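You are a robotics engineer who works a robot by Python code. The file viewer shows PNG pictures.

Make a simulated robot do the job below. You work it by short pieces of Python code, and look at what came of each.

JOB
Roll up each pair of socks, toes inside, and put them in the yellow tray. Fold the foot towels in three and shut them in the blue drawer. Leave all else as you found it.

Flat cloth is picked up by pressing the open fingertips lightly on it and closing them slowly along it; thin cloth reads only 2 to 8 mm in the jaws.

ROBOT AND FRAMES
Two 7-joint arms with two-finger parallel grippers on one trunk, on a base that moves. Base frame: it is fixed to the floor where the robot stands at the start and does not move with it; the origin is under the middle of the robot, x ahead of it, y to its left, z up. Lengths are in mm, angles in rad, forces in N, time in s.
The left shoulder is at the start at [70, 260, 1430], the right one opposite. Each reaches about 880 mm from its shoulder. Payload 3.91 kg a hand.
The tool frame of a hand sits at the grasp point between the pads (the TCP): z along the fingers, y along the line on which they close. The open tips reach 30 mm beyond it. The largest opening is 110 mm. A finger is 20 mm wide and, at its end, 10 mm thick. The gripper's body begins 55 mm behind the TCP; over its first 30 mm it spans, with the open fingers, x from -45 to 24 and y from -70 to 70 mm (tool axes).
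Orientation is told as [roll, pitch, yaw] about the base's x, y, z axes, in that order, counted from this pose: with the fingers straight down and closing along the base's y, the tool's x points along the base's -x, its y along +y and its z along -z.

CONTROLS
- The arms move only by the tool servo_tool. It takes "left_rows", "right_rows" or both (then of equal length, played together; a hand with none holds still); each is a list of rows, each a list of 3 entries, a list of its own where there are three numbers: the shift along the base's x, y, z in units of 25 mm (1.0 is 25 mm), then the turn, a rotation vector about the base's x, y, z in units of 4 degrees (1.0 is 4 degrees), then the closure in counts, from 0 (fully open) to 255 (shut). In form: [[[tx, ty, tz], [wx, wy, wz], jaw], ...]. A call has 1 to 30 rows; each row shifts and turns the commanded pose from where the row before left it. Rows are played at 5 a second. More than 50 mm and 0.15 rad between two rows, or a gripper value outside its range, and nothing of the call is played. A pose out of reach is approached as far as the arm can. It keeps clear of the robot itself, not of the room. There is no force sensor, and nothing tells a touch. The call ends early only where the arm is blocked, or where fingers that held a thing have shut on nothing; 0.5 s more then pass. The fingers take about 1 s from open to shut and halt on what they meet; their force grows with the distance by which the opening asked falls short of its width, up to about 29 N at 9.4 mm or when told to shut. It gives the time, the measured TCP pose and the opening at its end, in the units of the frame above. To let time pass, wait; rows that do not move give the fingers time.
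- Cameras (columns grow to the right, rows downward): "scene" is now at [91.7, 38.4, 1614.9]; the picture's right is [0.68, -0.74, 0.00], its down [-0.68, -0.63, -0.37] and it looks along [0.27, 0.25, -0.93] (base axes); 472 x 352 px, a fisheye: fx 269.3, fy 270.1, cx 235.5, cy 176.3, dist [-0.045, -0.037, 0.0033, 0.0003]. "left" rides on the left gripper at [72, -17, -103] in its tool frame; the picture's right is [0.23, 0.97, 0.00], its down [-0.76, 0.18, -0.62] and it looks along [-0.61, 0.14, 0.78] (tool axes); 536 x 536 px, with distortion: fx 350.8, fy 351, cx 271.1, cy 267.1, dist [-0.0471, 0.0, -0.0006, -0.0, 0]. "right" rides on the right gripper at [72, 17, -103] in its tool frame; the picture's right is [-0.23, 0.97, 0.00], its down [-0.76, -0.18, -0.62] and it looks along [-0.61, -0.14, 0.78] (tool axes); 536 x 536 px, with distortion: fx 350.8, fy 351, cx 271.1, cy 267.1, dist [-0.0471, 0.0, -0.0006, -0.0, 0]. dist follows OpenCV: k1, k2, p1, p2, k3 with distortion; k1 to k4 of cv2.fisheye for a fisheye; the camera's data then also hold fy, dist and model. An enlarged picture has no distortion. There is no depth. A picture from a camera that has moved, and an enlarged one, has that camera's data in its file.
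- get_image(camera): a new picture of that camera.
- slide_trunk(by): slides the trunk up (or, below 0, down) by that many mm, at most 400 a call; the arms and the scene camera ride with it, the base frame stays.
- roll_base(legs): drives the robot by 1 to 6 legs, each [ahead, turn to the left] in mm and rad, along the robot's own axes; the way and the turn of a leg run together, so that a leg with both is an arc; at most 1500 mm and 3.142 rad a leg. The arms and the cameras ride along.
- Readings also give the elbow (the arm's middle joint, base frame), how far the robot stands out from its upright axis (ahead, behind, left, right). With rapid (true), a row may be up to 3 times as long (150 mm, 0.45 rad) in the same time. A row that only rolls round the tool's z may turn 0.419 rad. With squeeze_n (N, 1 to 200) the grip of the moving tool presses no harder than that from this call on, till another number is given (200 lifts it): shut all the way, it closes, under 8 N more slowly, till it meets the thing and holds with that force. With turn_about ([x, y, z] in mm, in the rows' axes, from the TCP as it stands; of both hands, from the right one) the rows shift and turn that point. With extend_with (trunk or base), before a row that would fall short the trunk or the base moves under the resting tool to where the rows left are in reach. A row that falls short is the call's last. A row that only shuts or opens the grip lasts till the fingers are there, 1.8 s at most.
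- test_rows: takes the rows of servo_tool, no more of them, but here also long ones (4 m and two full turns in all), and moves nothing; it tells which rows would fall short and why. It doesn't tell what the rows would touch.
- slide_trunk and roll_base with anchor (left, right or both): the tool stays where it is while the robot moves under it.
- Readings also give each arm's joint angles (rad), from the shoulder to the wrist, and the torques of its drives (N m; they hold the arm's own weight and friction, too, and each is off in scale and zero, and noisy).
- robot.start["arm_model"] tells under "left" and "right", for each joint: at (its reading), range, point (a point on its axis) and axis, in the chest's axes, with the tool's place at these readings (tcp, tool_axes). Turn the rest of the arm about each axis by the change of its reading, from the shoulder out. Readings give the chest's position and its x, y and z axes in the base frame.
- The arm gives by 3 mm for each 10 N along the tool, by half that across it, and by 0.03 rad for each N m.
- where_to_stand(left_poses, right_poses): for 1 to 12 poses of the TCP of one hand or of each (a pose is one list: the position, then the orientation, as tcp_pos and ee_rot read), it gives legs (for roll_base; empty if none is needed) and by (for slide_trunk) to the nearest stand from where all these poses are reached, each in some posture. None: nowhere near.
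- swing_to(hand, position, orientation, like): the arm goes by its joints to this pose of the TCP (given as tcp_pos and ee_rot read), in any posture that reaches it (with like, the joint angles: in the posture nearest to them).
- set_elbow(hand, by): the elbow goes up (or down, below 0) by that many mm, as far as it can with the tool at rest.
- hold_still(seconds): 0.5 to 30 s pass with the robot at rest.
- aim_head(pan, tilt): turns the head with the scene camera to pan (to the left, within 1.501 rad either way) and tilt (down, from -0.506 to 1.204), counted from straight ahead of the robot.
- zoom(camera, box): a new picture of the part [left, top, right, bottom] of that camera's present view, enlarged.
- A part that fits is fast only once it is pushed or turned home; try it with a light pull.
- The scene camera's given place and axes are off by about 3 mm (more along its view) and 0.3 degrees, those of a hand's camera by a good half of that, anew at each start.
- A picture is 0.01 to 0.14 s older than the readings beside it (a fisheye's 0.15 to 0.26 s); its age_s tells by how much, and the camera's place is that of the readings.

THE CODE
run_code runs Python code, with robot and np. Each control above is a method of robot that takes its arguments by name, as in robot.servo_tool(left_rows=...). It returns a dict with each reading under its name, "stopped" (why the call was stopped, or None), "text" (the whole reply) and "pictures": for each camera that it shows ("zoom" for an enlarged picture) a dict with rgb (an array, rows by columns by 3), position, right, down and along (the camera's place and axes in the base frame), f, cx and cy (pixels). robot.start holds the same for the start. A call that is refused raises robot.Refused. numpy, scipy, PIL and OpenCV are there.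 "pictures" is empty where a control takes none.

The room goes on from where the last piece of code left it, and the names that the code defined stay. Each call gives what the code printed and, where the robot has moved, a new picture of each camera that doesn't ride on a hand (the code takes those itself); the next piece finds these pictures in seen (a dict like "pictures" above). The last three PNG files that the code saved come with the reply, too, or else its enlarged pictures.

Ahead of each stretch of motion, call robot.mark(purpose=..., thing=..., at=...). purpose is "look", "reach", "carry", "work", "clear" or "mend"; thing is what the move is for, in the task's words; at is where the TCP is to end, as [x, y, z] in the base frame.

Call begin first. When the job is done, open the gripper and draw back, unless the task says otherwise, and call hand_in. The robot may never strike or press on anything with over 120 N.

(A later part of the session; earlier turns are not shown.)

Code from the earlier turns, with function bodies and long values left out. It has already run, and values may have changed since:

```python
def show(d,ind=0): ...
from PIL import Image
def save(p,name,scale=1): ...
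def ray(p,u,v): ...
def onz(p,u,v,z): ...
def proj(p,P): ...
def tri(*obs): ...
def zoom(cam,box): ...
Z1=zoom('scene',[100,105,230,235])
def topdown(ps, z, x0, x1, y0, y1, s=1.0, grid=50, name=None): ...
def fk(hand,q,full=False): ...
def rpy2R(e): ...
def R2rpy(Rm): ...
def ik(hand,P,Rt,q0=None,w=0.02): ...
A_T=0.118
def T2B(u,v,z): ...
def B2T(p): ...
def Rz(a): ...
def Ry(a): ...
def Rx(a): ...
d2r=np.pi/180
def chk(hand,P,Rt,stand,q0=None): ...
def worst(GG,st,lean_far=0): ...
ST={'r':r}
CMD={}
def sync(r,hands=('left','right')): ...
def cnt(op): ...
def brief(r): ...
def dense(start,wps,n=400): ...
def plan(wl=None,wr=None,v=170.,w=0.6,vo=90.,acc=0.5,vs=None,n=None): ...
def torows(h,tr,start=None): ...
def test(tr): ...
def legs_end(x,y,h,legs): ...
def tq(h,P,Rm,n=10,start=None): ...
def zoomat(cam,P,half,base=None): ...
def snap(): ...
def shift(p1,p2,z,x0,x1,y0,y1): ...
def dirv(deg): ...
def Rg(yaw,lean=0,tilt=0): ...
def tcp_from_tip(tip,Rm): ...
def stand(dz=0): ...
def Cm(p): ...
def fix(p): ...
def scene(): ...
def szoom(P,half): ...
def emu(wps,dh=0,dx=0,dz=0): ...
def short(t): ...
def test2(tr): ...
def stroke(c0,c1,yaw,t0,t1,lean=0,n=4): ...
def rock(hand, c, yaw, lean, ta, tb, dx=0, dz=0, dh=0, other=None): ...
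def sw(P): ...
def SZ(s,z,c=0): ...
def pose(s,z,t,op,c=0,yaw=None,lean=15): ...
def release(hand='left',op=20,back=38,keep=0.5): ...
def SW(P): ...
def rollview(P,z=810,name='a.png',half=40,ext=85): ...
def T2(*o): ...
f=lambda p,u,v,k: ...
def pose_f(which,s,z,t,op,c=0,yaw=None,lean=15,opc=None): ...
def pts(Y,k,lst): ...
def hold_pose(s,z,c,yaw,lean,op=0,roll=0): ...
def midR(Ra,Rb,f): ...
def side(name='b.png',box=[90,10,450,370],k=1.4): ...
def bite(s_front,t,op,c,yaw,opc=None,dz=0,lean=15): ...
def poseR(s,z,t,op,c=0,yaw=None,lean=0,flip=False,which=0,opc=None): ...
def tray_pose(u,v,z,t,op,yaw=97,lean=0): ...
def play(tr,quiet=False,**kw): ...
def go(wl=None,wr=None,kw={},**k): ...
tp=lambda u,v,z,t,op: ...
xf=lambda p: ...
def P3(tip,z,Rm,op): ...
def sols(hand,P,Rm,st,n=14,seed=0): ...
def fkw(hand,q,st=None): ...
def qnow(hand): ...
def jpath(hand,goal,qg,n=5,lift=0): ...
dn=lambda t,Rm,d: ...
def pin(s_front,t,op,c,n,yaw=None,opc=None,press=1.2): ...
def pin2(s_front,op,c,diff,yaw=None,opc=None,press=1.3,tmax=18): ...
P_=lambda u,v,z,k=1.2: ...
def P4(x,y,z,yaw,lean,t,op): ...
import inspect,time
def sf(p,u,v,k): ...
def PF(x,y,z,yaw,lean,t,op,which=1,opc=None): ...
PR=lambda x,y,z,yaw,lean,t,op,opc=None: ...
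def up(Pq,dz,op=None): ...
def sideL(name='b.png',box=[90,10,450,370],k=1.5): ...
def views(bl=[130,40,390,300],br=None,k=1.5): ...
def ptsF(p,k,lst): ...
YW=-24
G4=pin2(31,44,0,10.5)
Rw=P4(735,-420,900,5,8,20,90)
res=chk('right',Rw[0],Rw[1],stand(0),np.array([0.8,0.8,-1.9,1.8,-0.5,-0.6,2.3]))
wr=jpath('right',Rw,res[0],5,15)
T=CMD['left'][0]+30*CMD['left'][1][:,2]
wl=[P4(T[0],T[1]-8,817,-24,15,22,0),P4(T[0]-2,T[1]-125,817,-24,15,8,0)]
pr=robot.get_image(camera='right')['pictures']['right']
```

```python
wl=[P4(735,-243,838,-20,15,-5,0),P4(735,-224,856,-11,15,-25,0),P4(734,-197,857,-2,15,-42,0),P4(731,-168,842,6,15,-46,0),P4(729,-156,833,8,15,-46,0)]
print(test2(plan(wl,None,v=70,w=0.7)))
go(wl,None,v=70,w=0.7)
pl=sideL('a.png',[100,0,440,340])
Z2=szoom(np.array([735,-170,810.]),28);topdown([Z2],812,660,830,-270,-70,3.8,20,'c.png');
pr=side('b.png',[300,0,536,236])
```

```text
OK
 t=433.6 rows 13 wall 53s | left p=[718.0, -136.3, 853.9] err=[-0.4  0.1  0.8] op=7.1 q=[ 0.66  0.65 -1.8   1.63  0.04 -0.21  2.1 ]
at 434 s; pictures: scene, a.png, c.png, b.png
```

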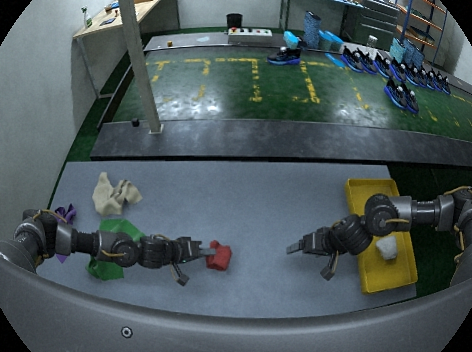

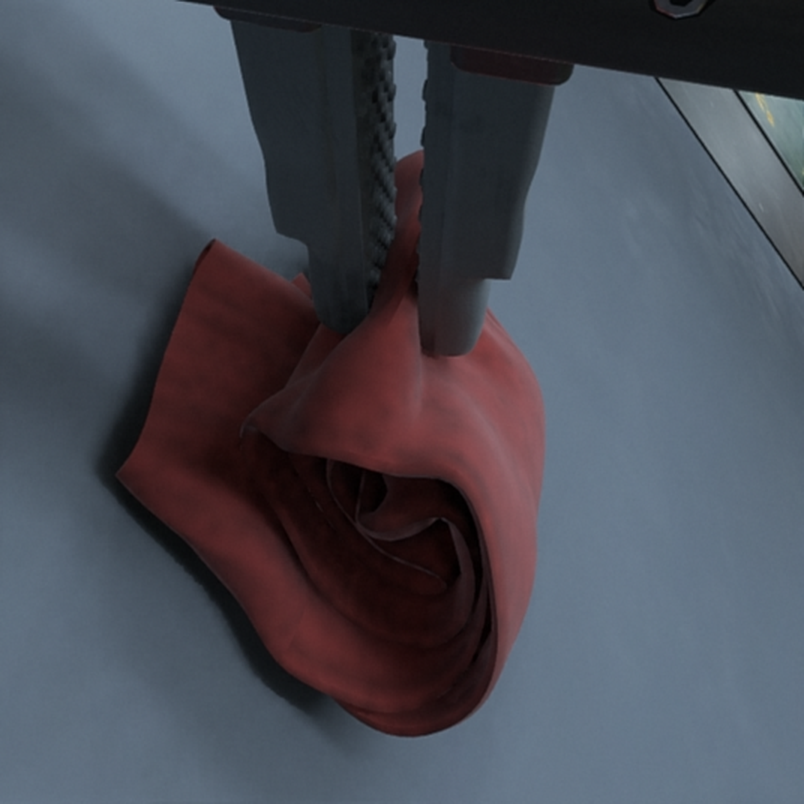

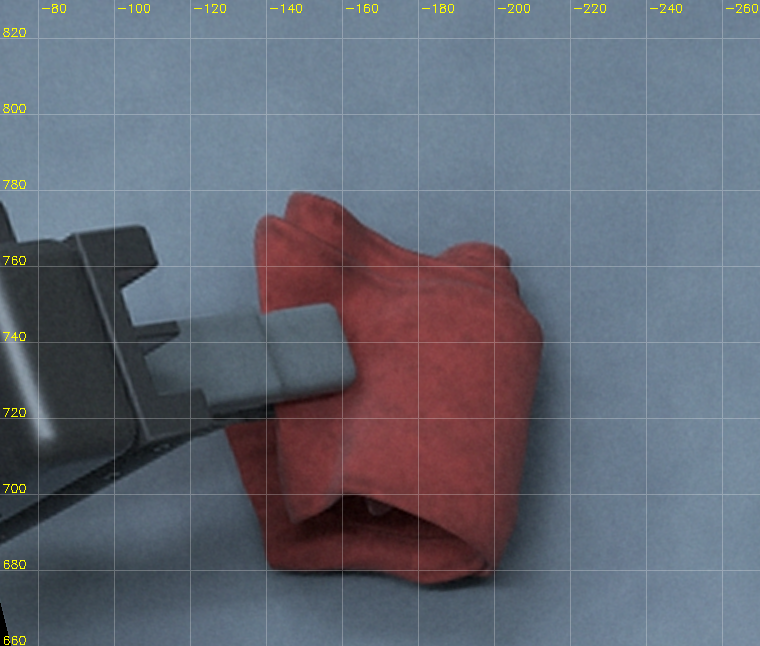

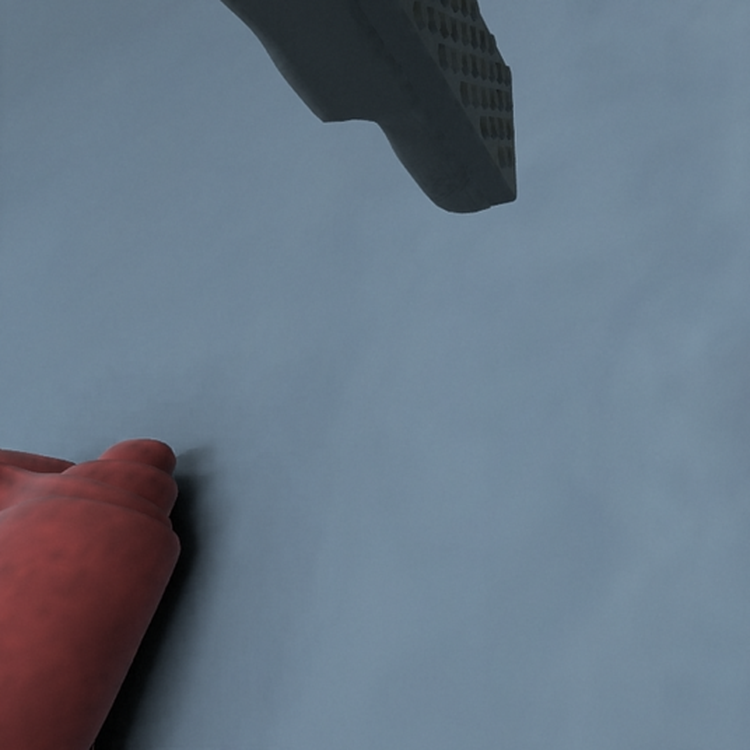

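```python
go([P4(728,-147,827,8,15,-46,0)],None,v=40)
robot.mark(purpose='clear',thing='red pair of socks',at=[715,20,910])
wl=release('left',22,30)+[P4(722,-60,885,10,16,-38,35),P4(722,0,900,12,18,-28,44)]
wr=[Rw,Rw,P4(730,-320,895,4,6,20,95),P4(726,-205,880,3,4,20,98)]
print(test2(plan(wl,wr,vs=[70,70,150,150],vo=40)))
go(wl,wr,vs=[70,70,150,150],vo=40)
pr=side('a.png',[100,0,440,340],1.5)
Z2=szoom(np.array([735,-170,810.]),28);topdown([Z2],812,660,830,-270,-70,3.8,20,'c.png');
topdown([pr],815,660,830,-270,-70,3.8,20,'b.png');
```

```text
t=435.0 rows 4 wall 31s | left p=[717.2, -127.2, 848.0] err=[-0.2  0.2  0.9] op=7.1 q=[ 0.65  0.66 -1.8   1.61  0.05 -0.18  2.09]
OK
 t=438.6 rows 15 wall 55s | left p=[709.9, 11.8, 925.9] err=[-0.2  0.6  0.7] op=44.1 q=[ 0.85  1.   -1.82  1.99 -0.18 -0.52  2.17] | right p=[724.5, -215.8, 909.7] err=[ 0.1 -0.5  1.6] op=97.2 q=[ 0.98  0.19 -1.77  1.65 -0.86 -0.59  2.79]
at 439 s; pictures: scene, a.png, c.png, b.png
```

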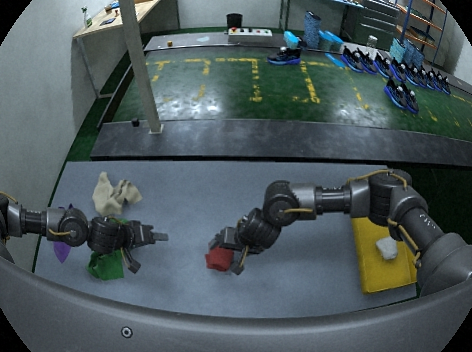

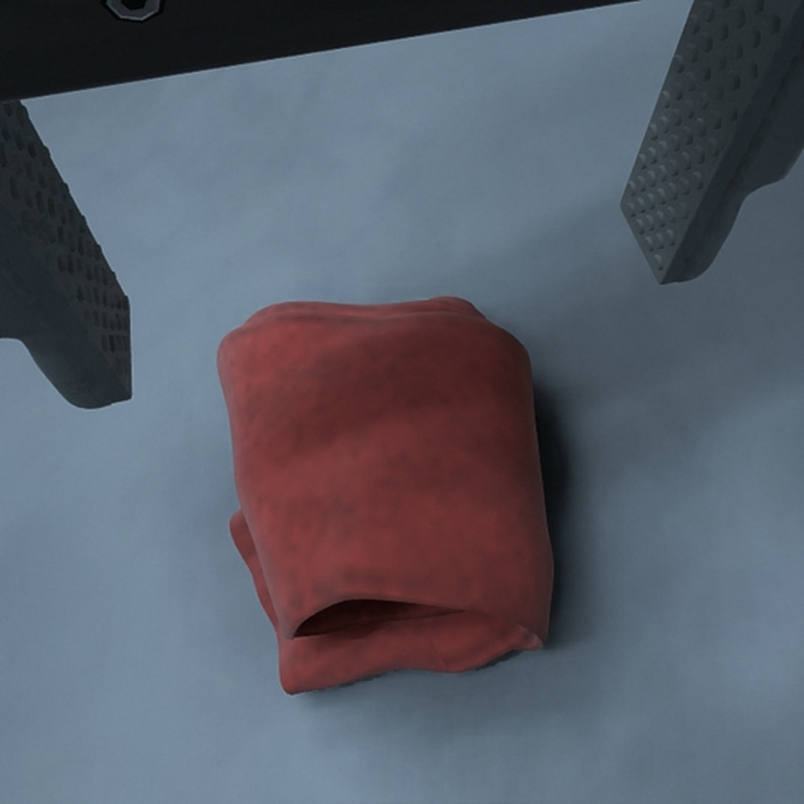

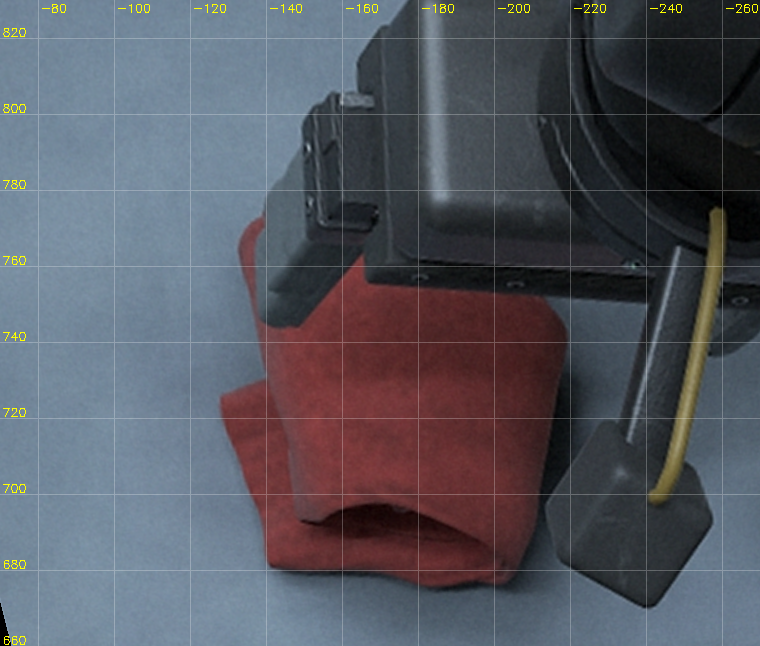

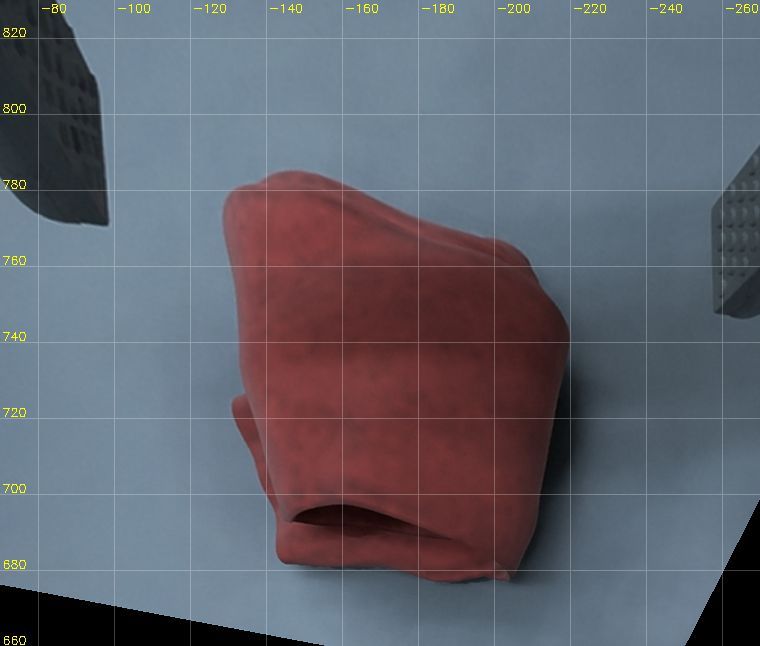

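```python
zt=800.6
wr=[P4(720,-180,858,2,3,10,102),P4(718,-173,820,2,3,2,104),P4(718,-172,zt,2,3,0,104),P4(718,-174,zt,2,3,0,70),P4(718,-175,zt+0.5,2,3,0,32)]
print(test2(plan(None,wr,vs=[110,100,50,40,40],vo=50)))
```

```text
OK
at 439 s; pictures: scene
```

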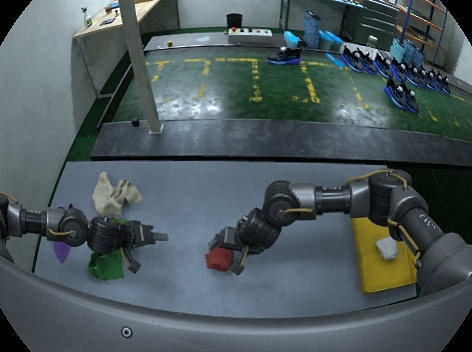

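```python
zt=799.4
wr=[P4(720,-180,858,2,3,10,102),P4(718,-173,820,2,3,2,104),P4(718,-172,zt,2,3,0,104),P4(718,-174,zt,2,3,0,70),P4(718,-175,zt+0.5,2,3,0,30)]
robot.mark(purpose='reach',thing='rolled red socks',at=[float(x) for x in wr[-1][0]])
go(None,wr,vs=[110,100,50,40,40],vo=50)
pr=side('a.png',[100,0,440,340],1.5)
robot.mark(purpose='carry',thing='rolled red socks',at=[float(x) for x in tp(850,-866,823,-25,28)[0]])
go(None,[P4(720,-180,835,2,5,8,30),P4(730,-215,895,2,8,18,30)],v=110)
pr=side('b.png',[100,0,440,340],1.5)
```

```text
t=443.7 rows 16 wall 76s | right p=[715.9, -174.9, 831.8] err=[-0.5  0.2  1.9] op=30.2 q=[ 0.8  -0.18 -1.64  1.   -1.13 -0.71  2.66]
 t=445.8 rows 8 wall 58s | right p=[725.8, -224.8, 924.2] err=[-0.3 -0.5  0.9] op=30.0 q=[ 0.84  0.22 -1.52  1.7  -1.08 -0.79  2.77]
at 446 s; pictures: scene, a.png, b.png
```

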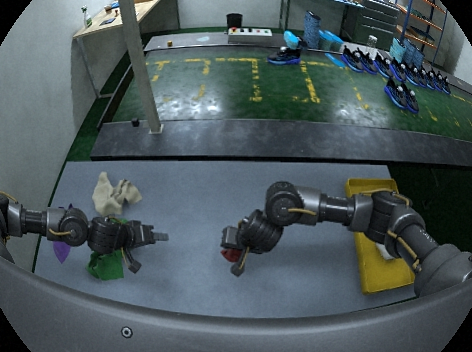

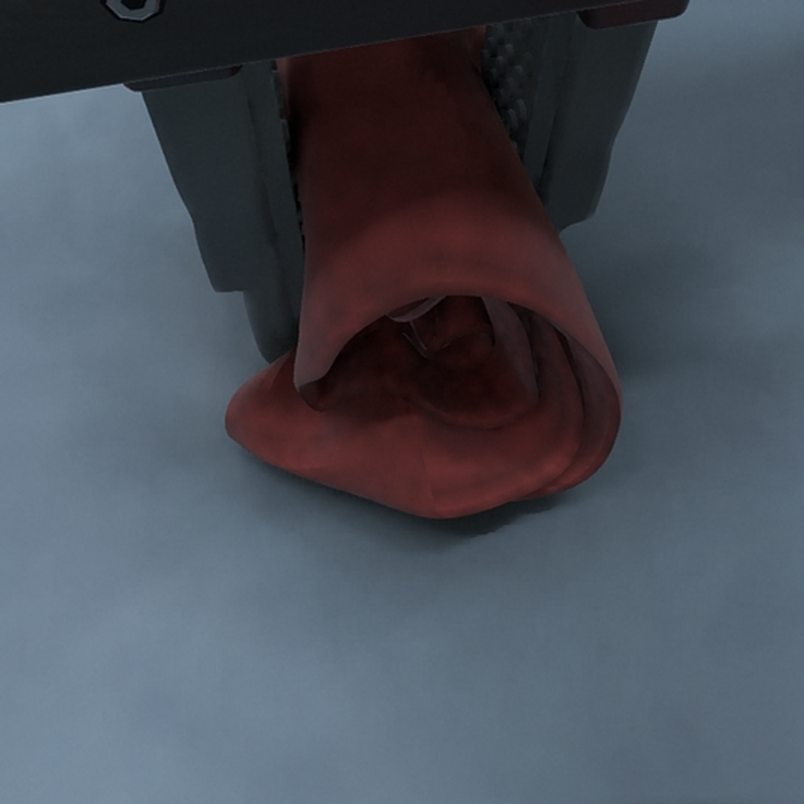

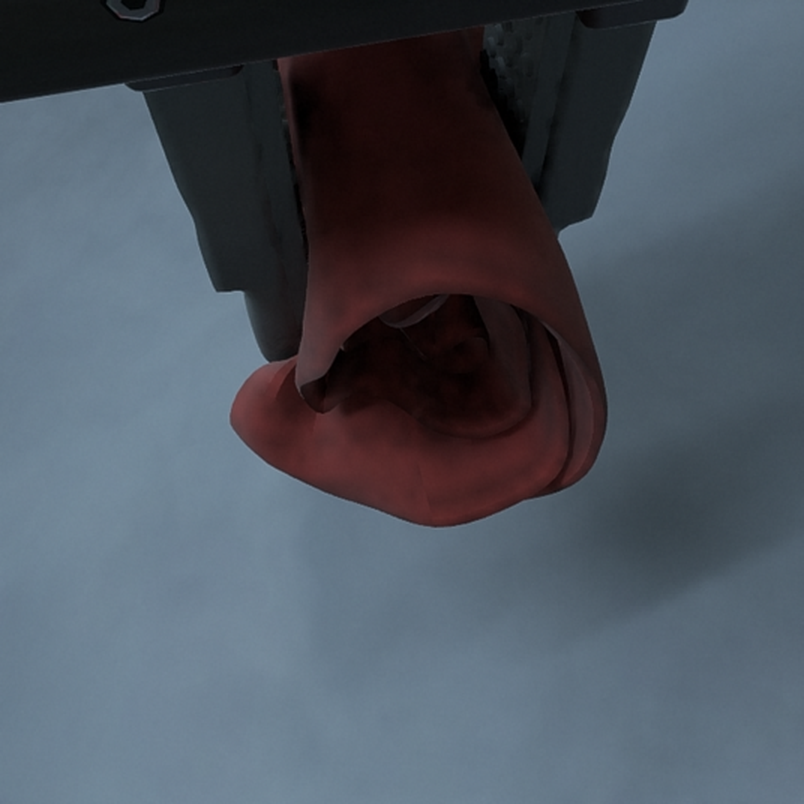

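```python
wr=[P4(770,-340,935,0,10,22,30),P4(860,-560,950,3,13,12,30),tp(845,-790,915,-3,30),tp(845,-832,860,-9,30),tp(845,-842,811,-12,30)]
print(test2(plan(None,wr,vs=[200,230,230,150,70])))
```

```text
OK
at 447 s; pictures: scene
```

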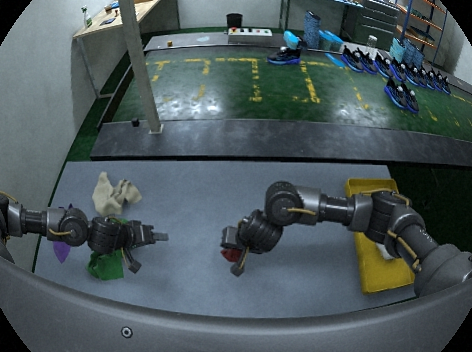

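```python
wr[-1]=tp(845,-842,815,-12,30)
go(None,wr,vs=[200,230,230,150,70],quiet=True) if False else go(None,wr,vs=[200,230,230,150,70])
robot.mark(purpose='clear',thing='rolled red socks',at=[float(x) for x in tp(845,-842,905,-5,96)[0]])
go(None,[tp(845,-842,817,-10,62),tp(845,-842,819,-7,100),tp(842,-840,860,-5,102),tp(830,-830,915,0,102)],vs=[50,50,90,130],vo=55)
pr=side('a.png',[60,0,480,420],1.5)
```

```text
t=451.4 rows 21 wall 106s | right p=[930.3, -731.8, 844.3] err=[ 0.5 -0.2  1. ] op=29.8 q=[ 0.89  0.77 -1.57  0.98 -0.64 -0.35  1.6 ]
 t=454.5 rows 14 wall 55s | right p=[914.6, -728.1, 945.4] err=[ 0.4 -0.6  1.4] op=100.0 q=[ 0.97  1.01 -1.43  1.32 -0.86 -0.25  1.71]
at 455 s; pictures: scene, a.png
```

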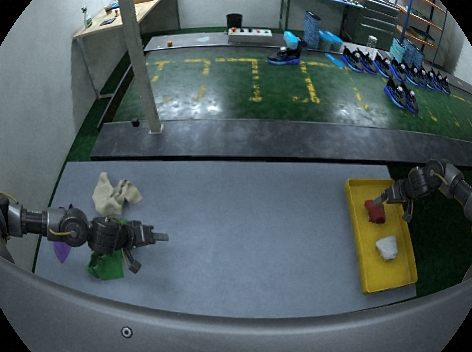

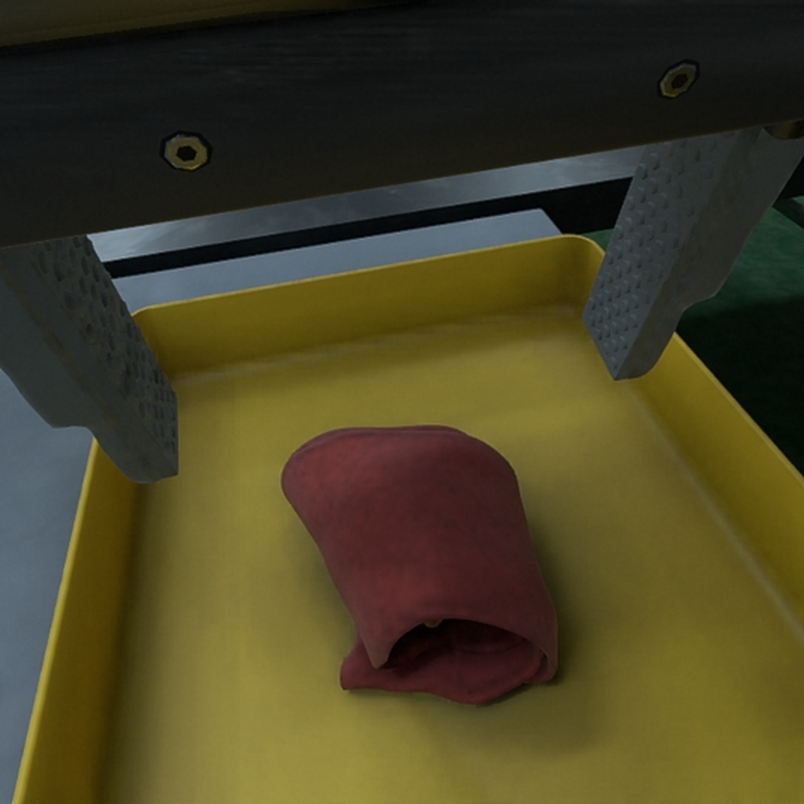

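```python
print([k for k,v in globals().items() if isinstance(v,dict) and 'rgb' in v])
Z=szoom(np.array([690,190,810.]),42);save(Z,'a.png',1.8)
Zb=szoom(np.array([900,270,810.]),36);save(Zb,'b.png',1.8)
L=robot.get_image(camera='left')['pictures']['left'];Image.fromarray(L['rgb'][::-1,::-1]).resize((800,800),Image.LANCZOS).save('c.png')
import os;print(os.listdir('.'))
```

```text
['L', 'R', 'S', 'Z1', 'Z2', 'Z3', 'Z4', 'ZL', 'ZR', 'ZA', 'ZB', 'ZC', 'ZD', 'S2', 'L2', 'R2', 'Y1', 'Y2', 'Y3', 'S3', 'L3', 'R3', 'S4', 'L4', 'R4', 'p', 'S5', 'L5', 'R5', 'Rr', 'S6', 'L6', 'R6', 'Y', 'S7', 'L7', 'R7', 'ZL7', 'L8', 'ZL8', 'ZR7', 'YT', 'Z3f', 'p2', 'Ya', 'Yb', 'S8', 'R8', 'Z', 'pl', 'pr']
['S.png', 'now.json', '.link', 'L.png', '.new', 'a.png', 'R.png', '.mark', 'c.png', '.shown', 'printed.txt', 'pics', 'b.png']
at 455 s; pictures: a.png, b.png, c.png
```

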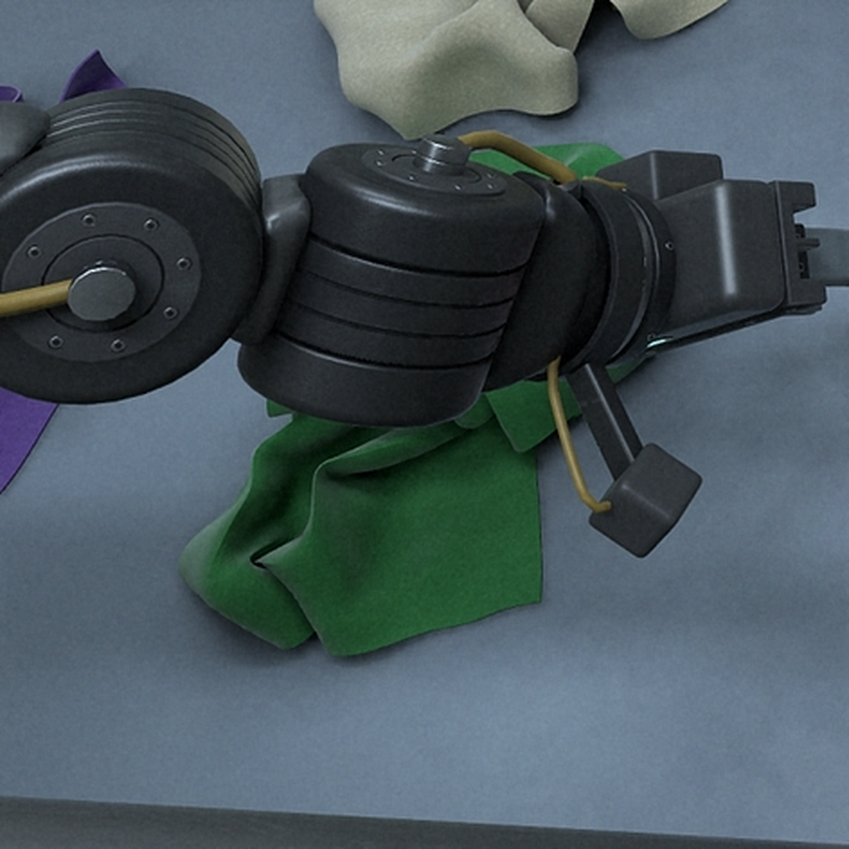

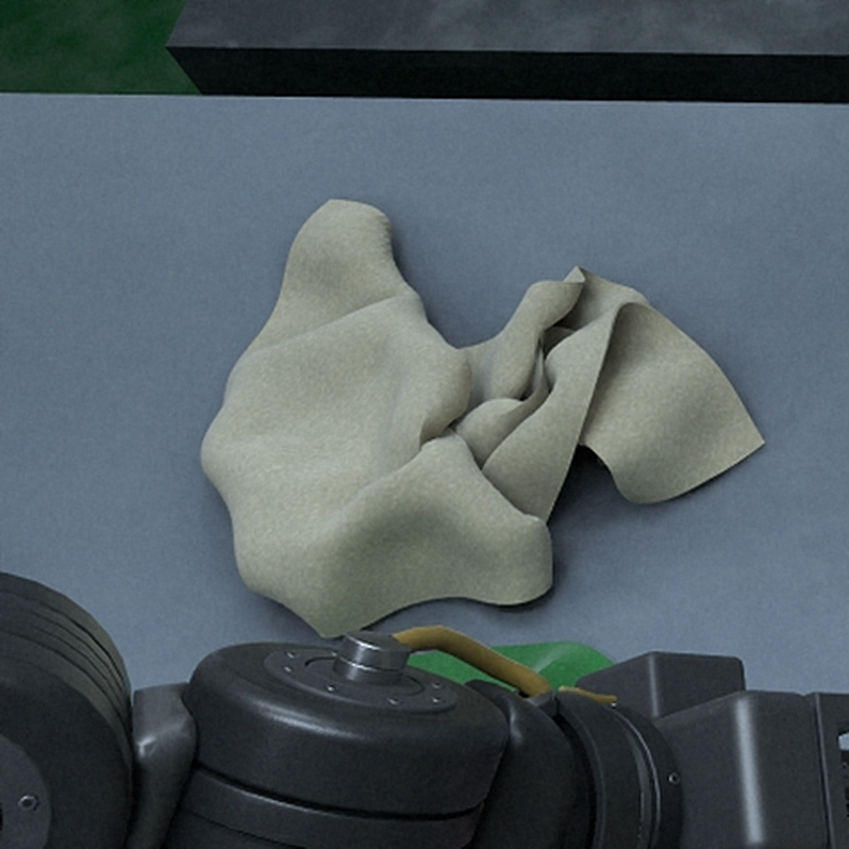

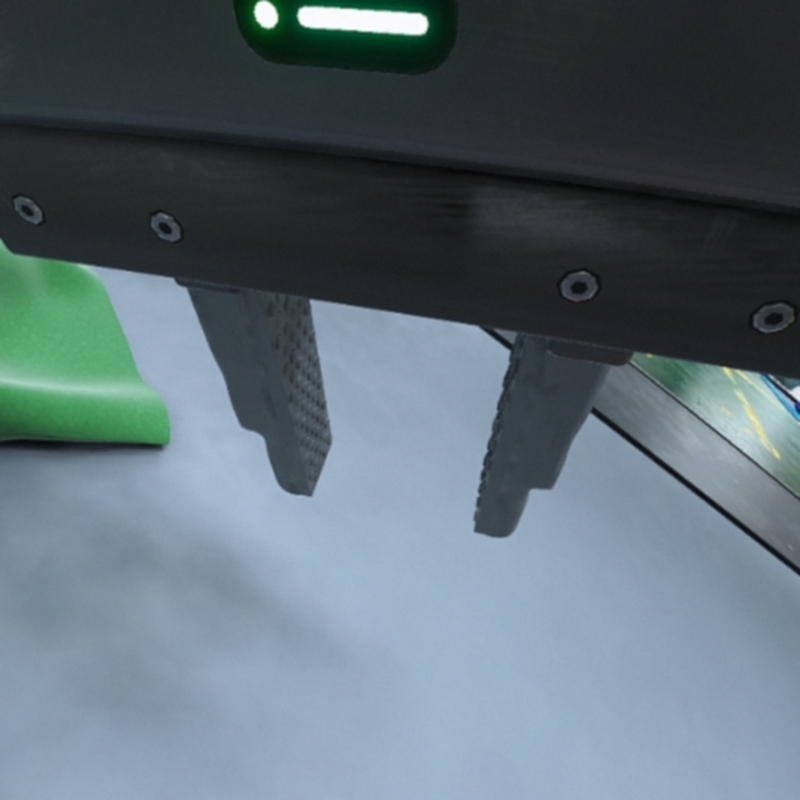

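```python
names=['Z1','Z3','Z4','ZL','ZR','ZA','ZB','ZC','ZD','Y1','Y2','Y3','S','S2','L2','L3','L4','L5','Ya','Yb']
M=Image.new('RGB',(5*260,4*260))
from PIL import ImageDraw
for i,n in enumerate(names):
    im=Image.fromarray(globals()[n]['rgb']);im.thumbnail((256,256));ImageDraw.Draw(im).text((4,4),n,fill=(255,255,0));M.paste(im,((i%5)*260,(i//5)*260))
M.save('a.png');print(os.listdir('pics')[:10],len(os.listdir('pics')))
```

```text
['011_zoom.png', '645_scene.json', '220_scene.json', '001_scene.png', '366_zoom.png', '308_scene.json', '272_zoom.png', '558_scene.png', '090_right.png', '176_zoom.json'] 1010
at 455 s; pictures: a.png
```

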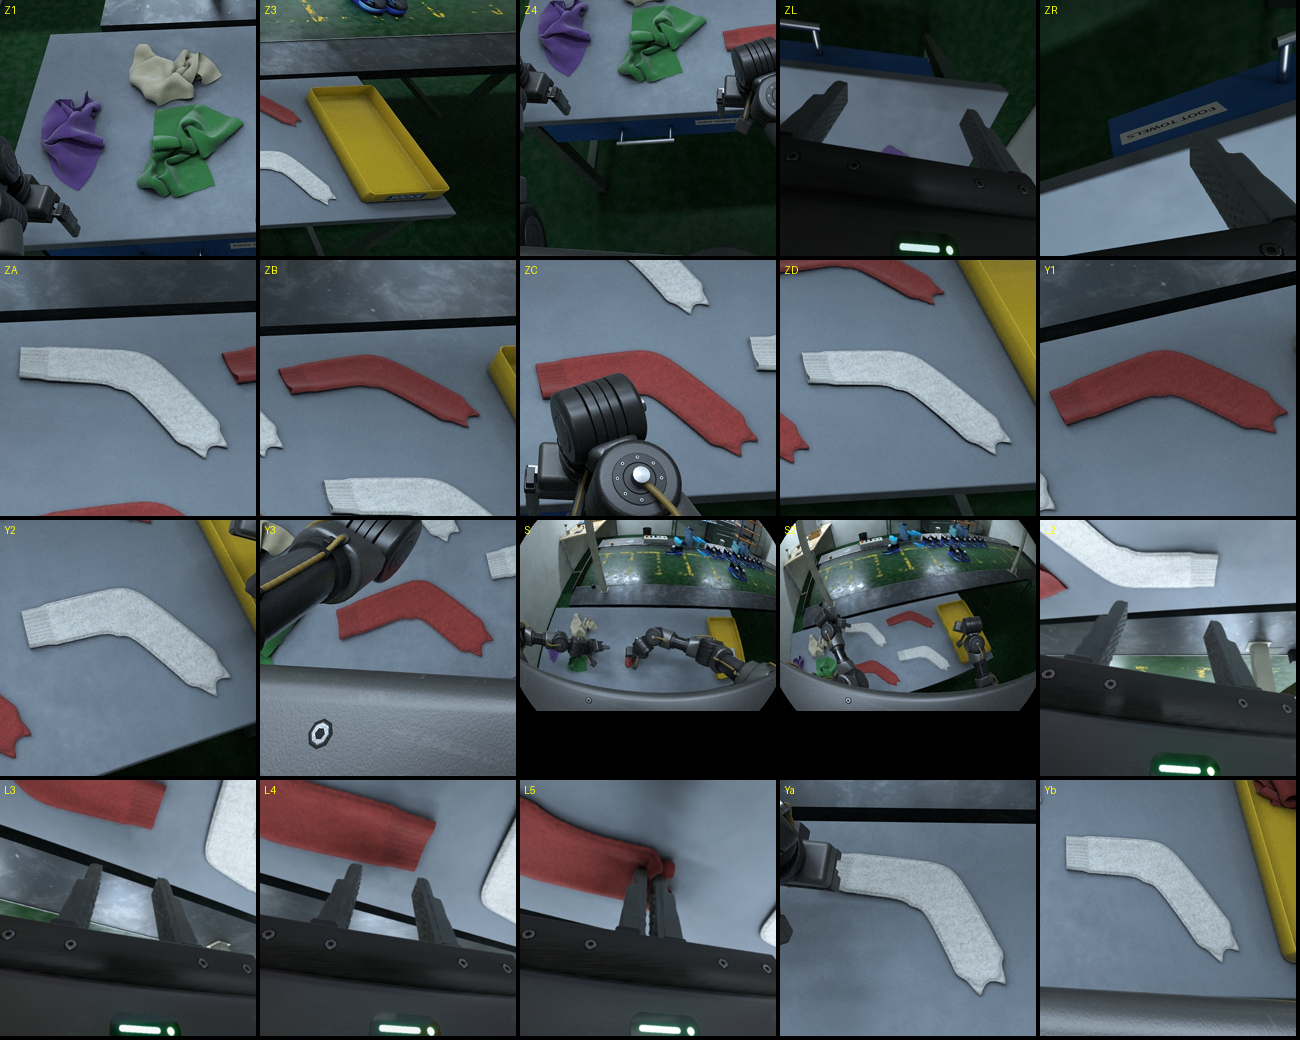

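```python
save(Z1,'a.png',2.6);topdown([Z1],805,540,1040,60,580,2.2,50,'b.png');print(Z1['position'],Z1['rgb'].shape)
```

```text
[ 122.9    3.9 1630.7] (472, 472, 3)
at 455 s; pictures: a.png, b.png
```

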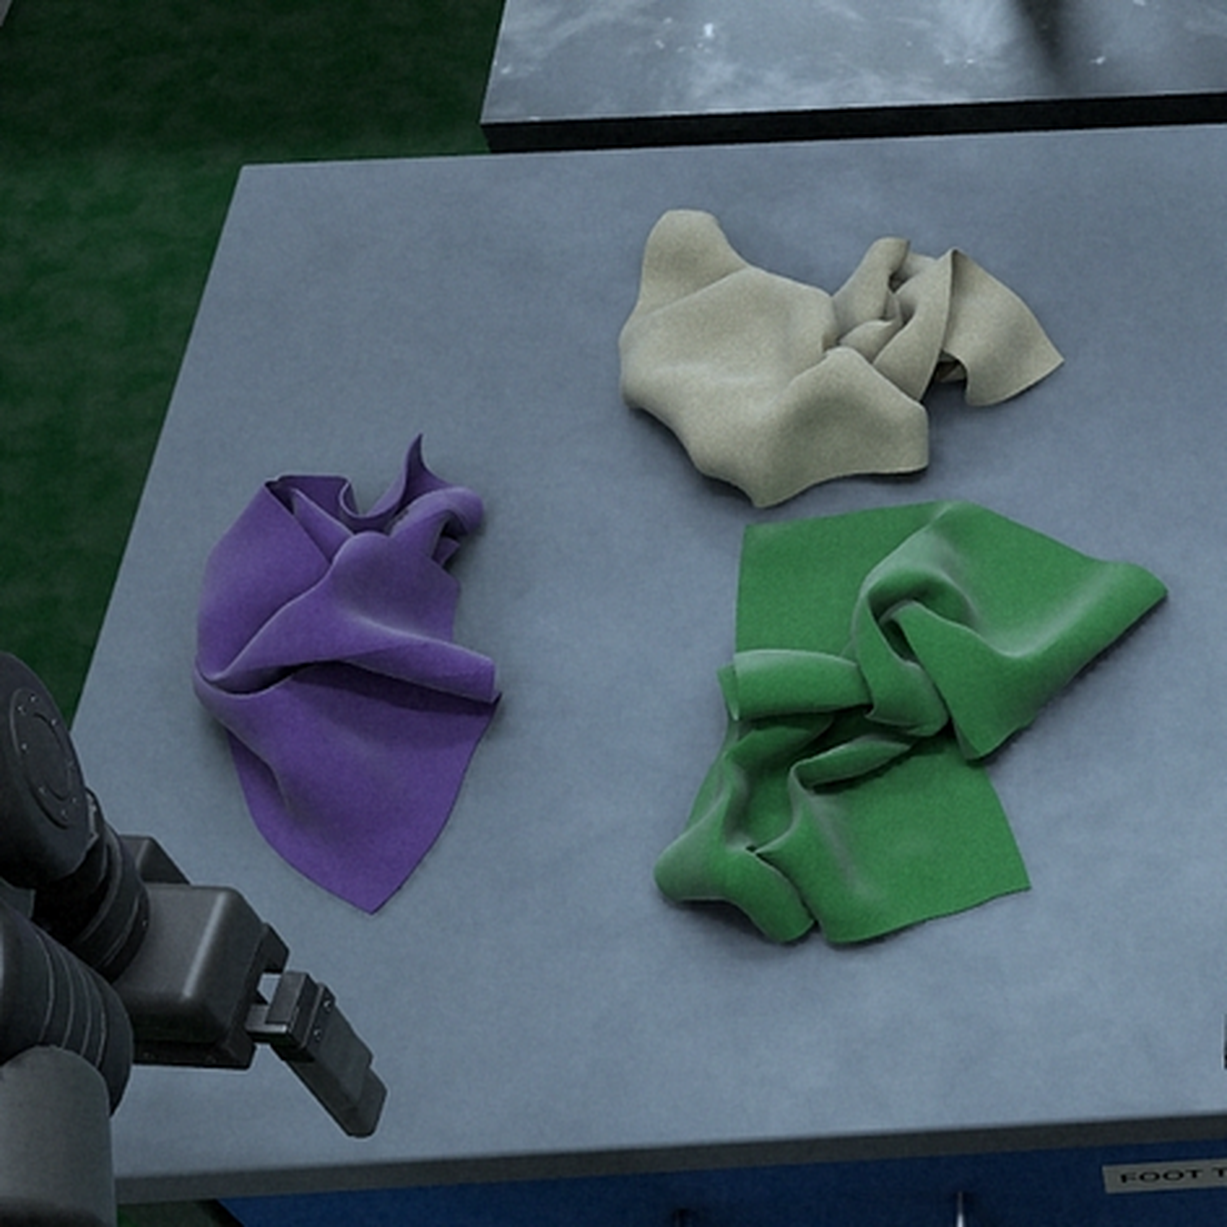

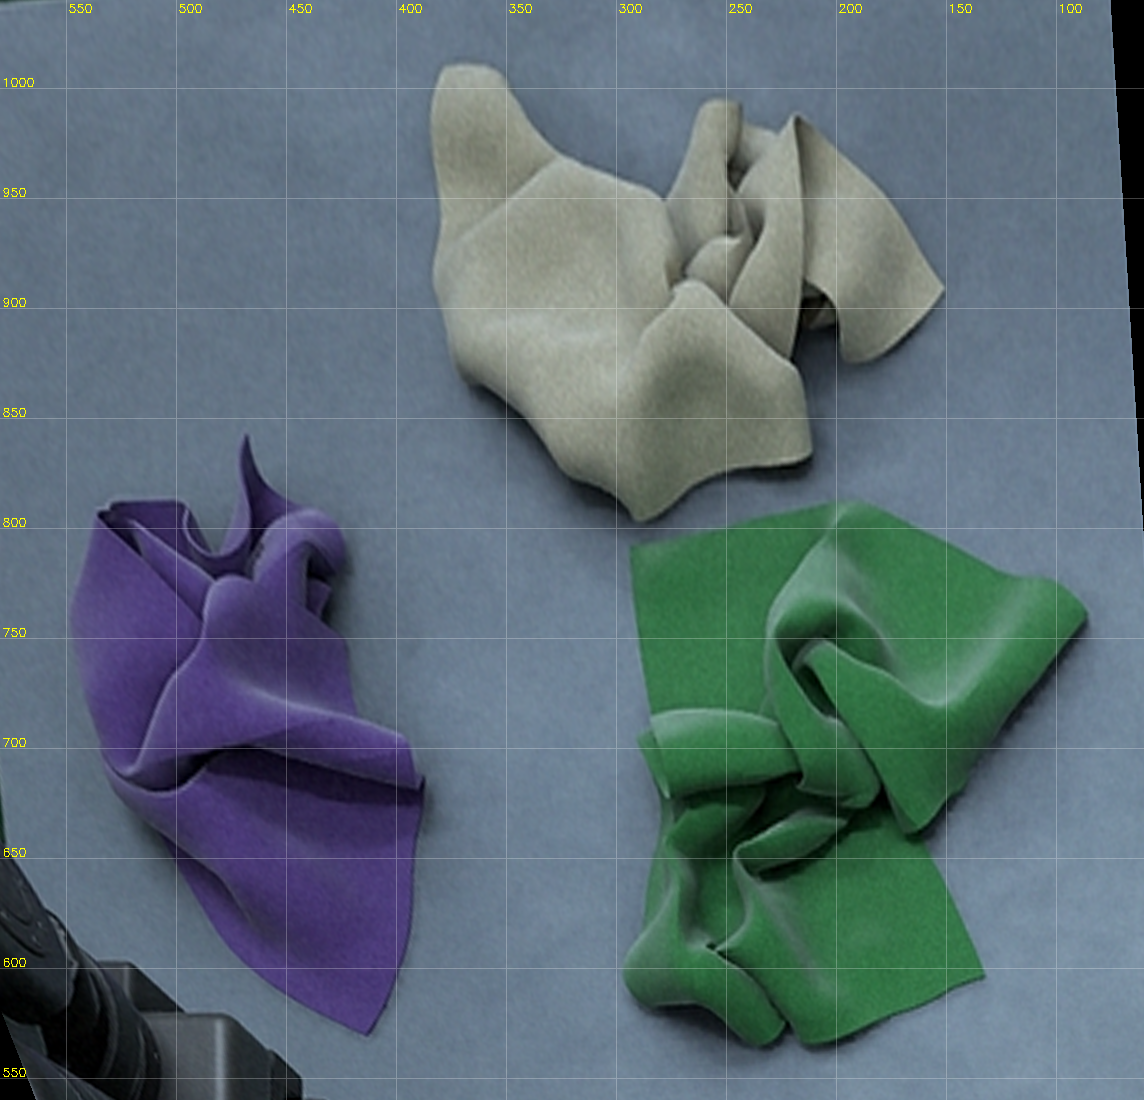

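```python
AT=A_T/d2r
print(AT,stand(0),B2T(np.array([344,-269,0.])))
am=robot.start['arm_model'];print([np.round(j['range'],2).tolist() for j in am['left']['joints']] if 'joints' in am['left'] else am['left'])
print(ST['r']['text'])
```

```text
6.7609019825437136 (343.6, -270.3, np.float64(0.08229415450870435), 1430.5) [ 309.94 -307.63    0.  ]
{'at': [0.1665, 0.07103, 0.38991, 1.54863, 0.01065, -1.72945, -0.40614], 'range': [[-1.15192, 2.96706], [-0.40143, 2.56563], [-2.56563, 2.56563], [0.03491, 2.51327], [-1.46608, 1.46608], [-2.00713, 2.00713], [-3.00197, 3.00197]], 'point': [[69.8, 187.6, 0.1], [69.8, 260.0, 0.1], [88.6, 268.0, -111.5], [160.6, 298.6, -366.5], [376.5, 388.9, -360.4], [446.9, 419.2, -348.1], [446.9, 419.2, -403.1]], 'axis': [[0.0, -1.0, -0.0001], [0.9861, 0.0, 0.1659], [-0.1655, -0.0711, 0.9836], [0.3857, -0.9226, -0.0018], [-0.1453, -0.0627, 0.9874], [0.3953, -0.9185, -0.0002], [-0.0001, -0.0002, 1.0]], 'slides': [False, False, False, False, False, False, False], 'tcp': [446.9, 419.2, -538.1], 'tool_axes': [[-1.0, -0.0004, -0.0001], [-0.0004, 1.0, 0.0002], [0.0001, 0.0002, -1.0]]}
time: 454.5
left_tcp_pos: [709.7, 11.4, 925.5]
left_ee_rot: [-0.511, -0.276, 0.356]
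left_opening: 44.1
left_joint angles: [0.843, 0.998, -1.815, 1.984, -0.178, -0.517, 2.166]
left_joint torques: [12.17, 7.4, 5.72, 4.12, 1.06, 0.27, -0.11]
left_elbow: [533.0, 309.0, 1272.0]
right_tcp_pos: [914.6, -728.1, 945.4]
right_ee_rot: [-0.002, -0.264, 0.124]
right_opening: 100.0
right_joint angles: [0.97, 1.011, -1.428, 1.319, -0.86, -0.25, 1.709]
right_joint torques: [11.97, 9.46, 9.95, 0.43, 0.31, 0.08, -0.06]
right_elbow: [648.0, -812.0, 1306.0]
right joints allow a turn about the tool's z of: [1.396, -5.061]
trunk travel left (down, up): [-940.0, 0.0]
robot x, y, heading: [344.3, -268.8, 0.082]
stands out: [560.0, 280.0, 640.0, 630.0]
chest position: [343.6, -270.3, 1430.5]
chest axes: [[0.9966, 0.0822, -0.0004], [-0.0822, 0.9966, -0.0001], [0.0004, 0.0001, 1.0]]
head pan, tilt: [0.049, 0.949]
at 455 s; pictures: none, as the robot has not moved
```

```python
def TR(hand,phi,lean,dyaw=0,flip=False):
    Rm=Rg(-90+AT+dyaw,lean,phi) if hand=='left' else Rg(90+AT-dyaw,lean,-phi)
    return Rm@Rz(np.pi) if flip else Rm
def TP(hand,u,v,z,phi,lean,op,dyaw=0,flip=False):
    Rm=TR(hand,phi,lean,dyaw,flip);return (tcp_from_tip(T2B(u,v,z),Rm),Rm,op)
st=stand(0)
def best(hand,Pq,st=None,n=8):
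    s=sols(hand,Pq[0],Pq[1],st or stand(0),n)
    return ('%.2f %s'%(s[0][0],np.round(s[0][1],2))) if s else 'none'
t0=time.time()
for vc in(-175,):
  for nm,u,z,phi,lean in[('spread',850,1230,25,45),('mid',740,1050,30,35),('near',620,900,30,30),('fold',745,822,-35,25),('far pinch',880,803,-5,12),('fold2',620,830,35,25),('near bite',640,806,20,15)]:
    for fl in(False,True):
        print(nm,fl,'L',best('left',TP('left',u,vc+115,z,phi,lean,0,0,fl)),'R',best('right',TP('right',u,vc-115,z,phi,lean,0,0,fl)))
for fl in(0,180): print('A',fl,best('left',P4(762,275,803,-80+fl,10 if fl==0 else -10,0,30)))
print(time.time()-t0)
```

```text
spread False L 0.53 [ 1.57  1.21 -1.6   1.99 -0.7   0.26  0.74] R 0.55 [ 1.81  0.43 -1.97  1.96 -0.37 -0.17  1.25]
spread True L 0.43 [ 1.07  1.14 -0.88  1.97 -1.03  0.21 -2.47] R 0.30 [ 1.21  0.39 -1.02  1.91 -1.16 -0.32 -2.13]
mid False L 0.30 [ 0.02  0.89 -0.11  2.22 -1.14 -0.33  0.3 ] R 0.38 [ 1.34  0.35 -2.01  2.13 -0.35 -0.85  0.98]
mid True L 0.21 [ 0.63  1.27 -1.19  2.23 -0.45 -0.3  -2.8 ] R 0.40 [ 0.71  0.37 -1.12  2.11 -1.02 -0.92 -2.41]
near False L 0.45 [-0.51  0.49  0.13  2.07 -0.95 -0.47 -0.45] R 0.54 [ 0.6   0.4  -1.93  1.98  0.4  -1.01 -0.12]
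near True L 0.22 [-0.46  0.28  0.36  2.05 -1.24 -0.53  2.63] R 0.53 [-0.26  0.16 -0.74  1.98 -0.09 -0.97  2.22]
fold False L 0.29 [ 1.03  0.27 -2.28  0.53 -0.93  1.03  0.61] R 0.07 [ 0.67 -0.34  0.32  0.33 -0.17 -1.52 -1.21]
fold True L 0.28 [ 1.04  0.28 -2.29  0.57 -0.89  1.02 -2.49] R 0.08 [ 0.69 -0.32  0.32  0.28 -0.24 -1.5   1.99]
far pinch False L 0.53 [ 1.07  0.27 -2.02  0.56 -0.81  0.4   0.53] R none
far pinch True L 0.37 [ 1.07  0.27 -2.    0.55 -0.83  0.39 -2.63] R none
fold2 False L 0.64 [-0.09  0.96 -1.15  1.87  0.24 -0.36 -0.42] R 0.71 [ 0.04  0.31 -1.34  1.72  0.45 -0.78 -0.79]
fold2 True L 0.54 [-0.49  0.66 -0.35  1.87 -0.27 -0.36  2.46] R 0.64 [-0.12  0.24 -1.09  1.73  0.34 -0.74  2.17]
near bite False L 0.66 [-0.24  0.66 -0.48  1.85 -0.51 -0.75 -0.34] R 0.65 [ 0.32  0.25 -1.4   1.63 -0.14 -1.1  -0.06]
near bite True L 0.39 [-0.34  0.45 -0.16  1.84 -0.7  -0.81  2.61] R 0.55 [ 0.78  0.15 -1.99  1.62 -0.41 -1.   -2.32]
A 0 0.62 [ 0.86  0.83 -1.57  0.83 -0.84  0.17  0.1 ]
A 180 0.55 [ 0.49  0.16  0.73  0.91  0.65 -1.46  0.31]
17.077067852020264
at 455 s; pictures: none, as the robot has not moved
```

```python
from scipy.optimize import brentq
def zc(lean): return 800.3+9.3*np.sin(abs(lean)*d2r)
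def sweep(Pp,yaw,lean,sgn,op,diff,opc=None,press=1.3,tmax=18,z0=0):
    """inner pad tip on the cloth at Pp; sgn=+1 if the inner finger is on the tool's +y side; the outer tip on the table"""
    t=min(tmax,brentq(lambda t:op*np.sin(t*d2r)+0.15*t-diff,0,89)) if diff>0 else 0
    z=zc(lean)+z0-press+0.15*t+op*np.sin(t*d2r)
    return PF(Pp[0],Pp[1],z,yaw,lean,sgn*t,op,sgn,opc)
def jp(hand,goal,q0,n=5,lift=0):
    res=chk(hand,goal[0],goal[1],stand(0),np.array(q0));assert res[1]<2,res
    return jpath(hand,goal,res[0],n,lift)
def tips(wl): 
    for x in wl: print(np.round(x[0]+30*x[1][:,2]),np.round(x[1][:,2],2),round(x[2]))
GA=sweep((762,275),-80,10,-1,34,2.5)
wl=jp('left',up(GA,62),[0.86,0.83,-1.57,0.95,-0.84,0.17,0.1],5,15);tips(wl)
Rv=TP('right',720,-470,1040,0,65,40)
print(best('right',Rv))
wr=jp('right',Rv,[0.97,1.0,-1.43,1.9,-0.3,0.3,0.5],5,10);tips(wr)
print(test2(plan(wl,wr,v=200,w=0.9)))
```

```text
[752.  59. 873.] [ 0.33 -0.29 -0.9 ] 42
[774. 123. 858.] [ 0.25 -0.22 -0.94] 40
[785. 185. 852.] [ 0.15 -0.16 -0.98] 38
[786. 239. 854.] [ 0.06 -0.15 -0.99] 36
[779. 278. 864.] [-0.03 -0.18 -0.98] 34
0.52 [ 1.23  0.93 -2.05  1.84 -0.08  0.46  0.82]
[ 913. -645.  924.] [ 0.25  0.25 -0.93] 90
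[ 892. -567.  942.] [ 0.21  0.46 -0.86] 77
[ 860. -494.  968.] [ 0.13  0.65 -0.75] 65
[ 819. -432. 1001.] [ 0.02  0.8  -0.6 ] 52
[ 770. -382. 1040.] [-0.11  0.9  -0.42] 40
OK
at 455 s; pictures: scene
```

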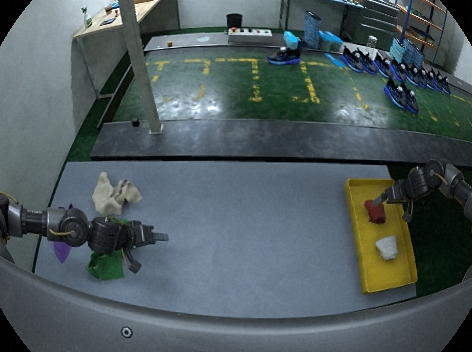

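```python
wl=jp('left',up(GA,62),[0.86,0.83,-1.57,0.95,-0.84,0.17,0.1],5,48);tips(wl)
robot.mark(purpose='reach',thing='corner of the green foot towel',at=[float(x) for x in GA[0]])
go(wl,wr,v=200,w=0.9)
pl=sideL('a.png',[60,0,480,420])
topdown([pl],802,700,860,200,360,5,20,'b.png');
```

```text
[752.  59. 893.] [ 0.33 -0.29 -0.9 ] 42
[774. 123. 889.] [ 0.25 -0.22 -0.94] 40
[785. 185. 883.] [ 0.15 -0.16 -0.98] 38
[786. 239. 874.] [ 0.06 -0.15 -0.99] 36
[779. 278. 864.] [-0.03 -0.18 -0.98] 34
 t=458.2 rows 16 wall 6s | left p=[778.9, 283.5, 893.9] err=[-0.6  0.1  0.3] op=34.0 q=[ 1.25  0.84 -2.21  1.04 -0.66  0.38  0.46] | right p=[773.1, -409.0, 1053.9] err=[-0.4 -0.   1.2] op=40.9 q=[ 0.89  0.97 -1.49  1.83 -0.46  0.44  0.69]
at 458 s; pictures: scene, a.png, b.png
```

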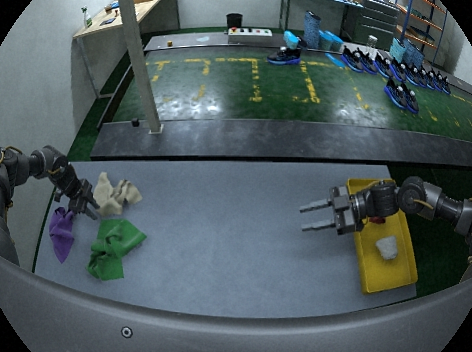

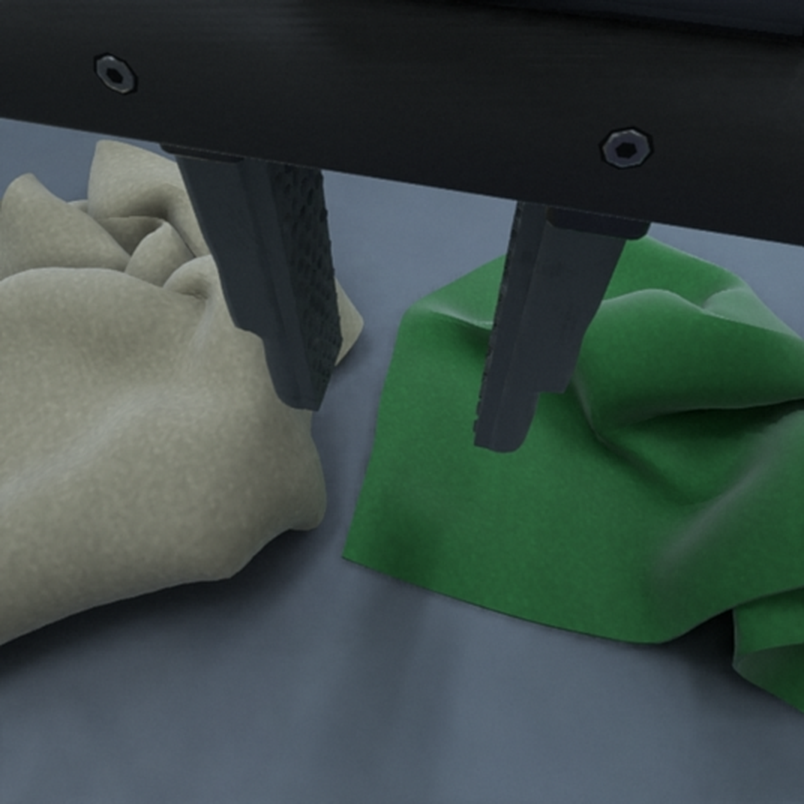

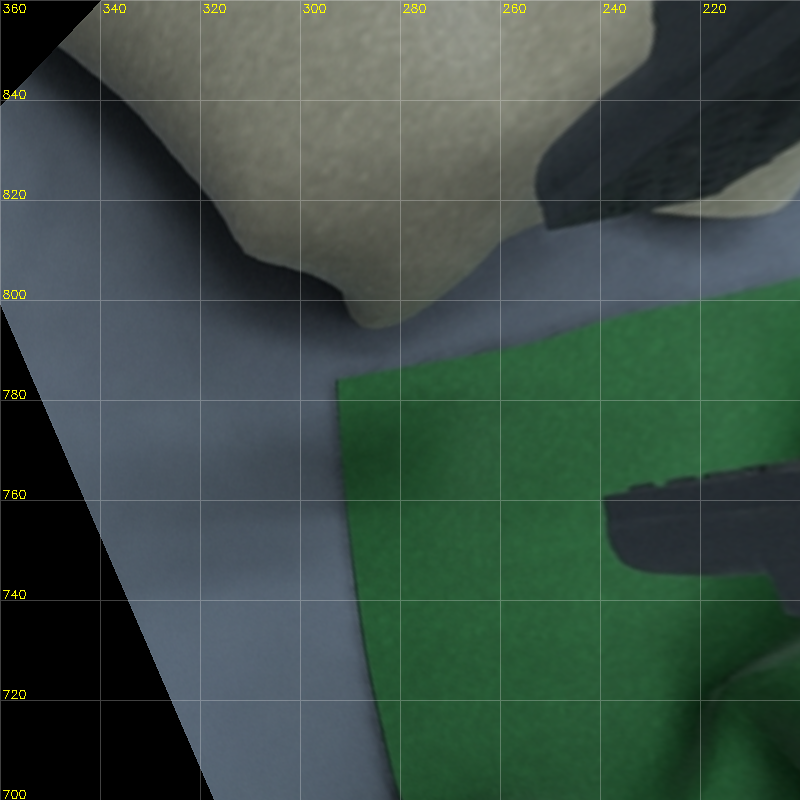

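```python
Pp=(765.5,265);yw=-79
S_=lambda op,opc=None,**k:sweep(Pp,yw,10,-1,op,2.2,opc,**k)
go([up(S_(26),25),up(S_(26),7),S_(26)],None,vs=[100,70,25])
pl=sideL('a.png',[150,60,390,300])
```

```text
t=460.0 rows 8 wall 7s | left p=[778.8, 273.3, 832.5] err=[-0.3  0.4  1. ] op=25.2 q=[ 1.07  0.72 -2.18  0.8  -0.58  0.46  0.47]
at 460 s; pictures: scene, a.png
```

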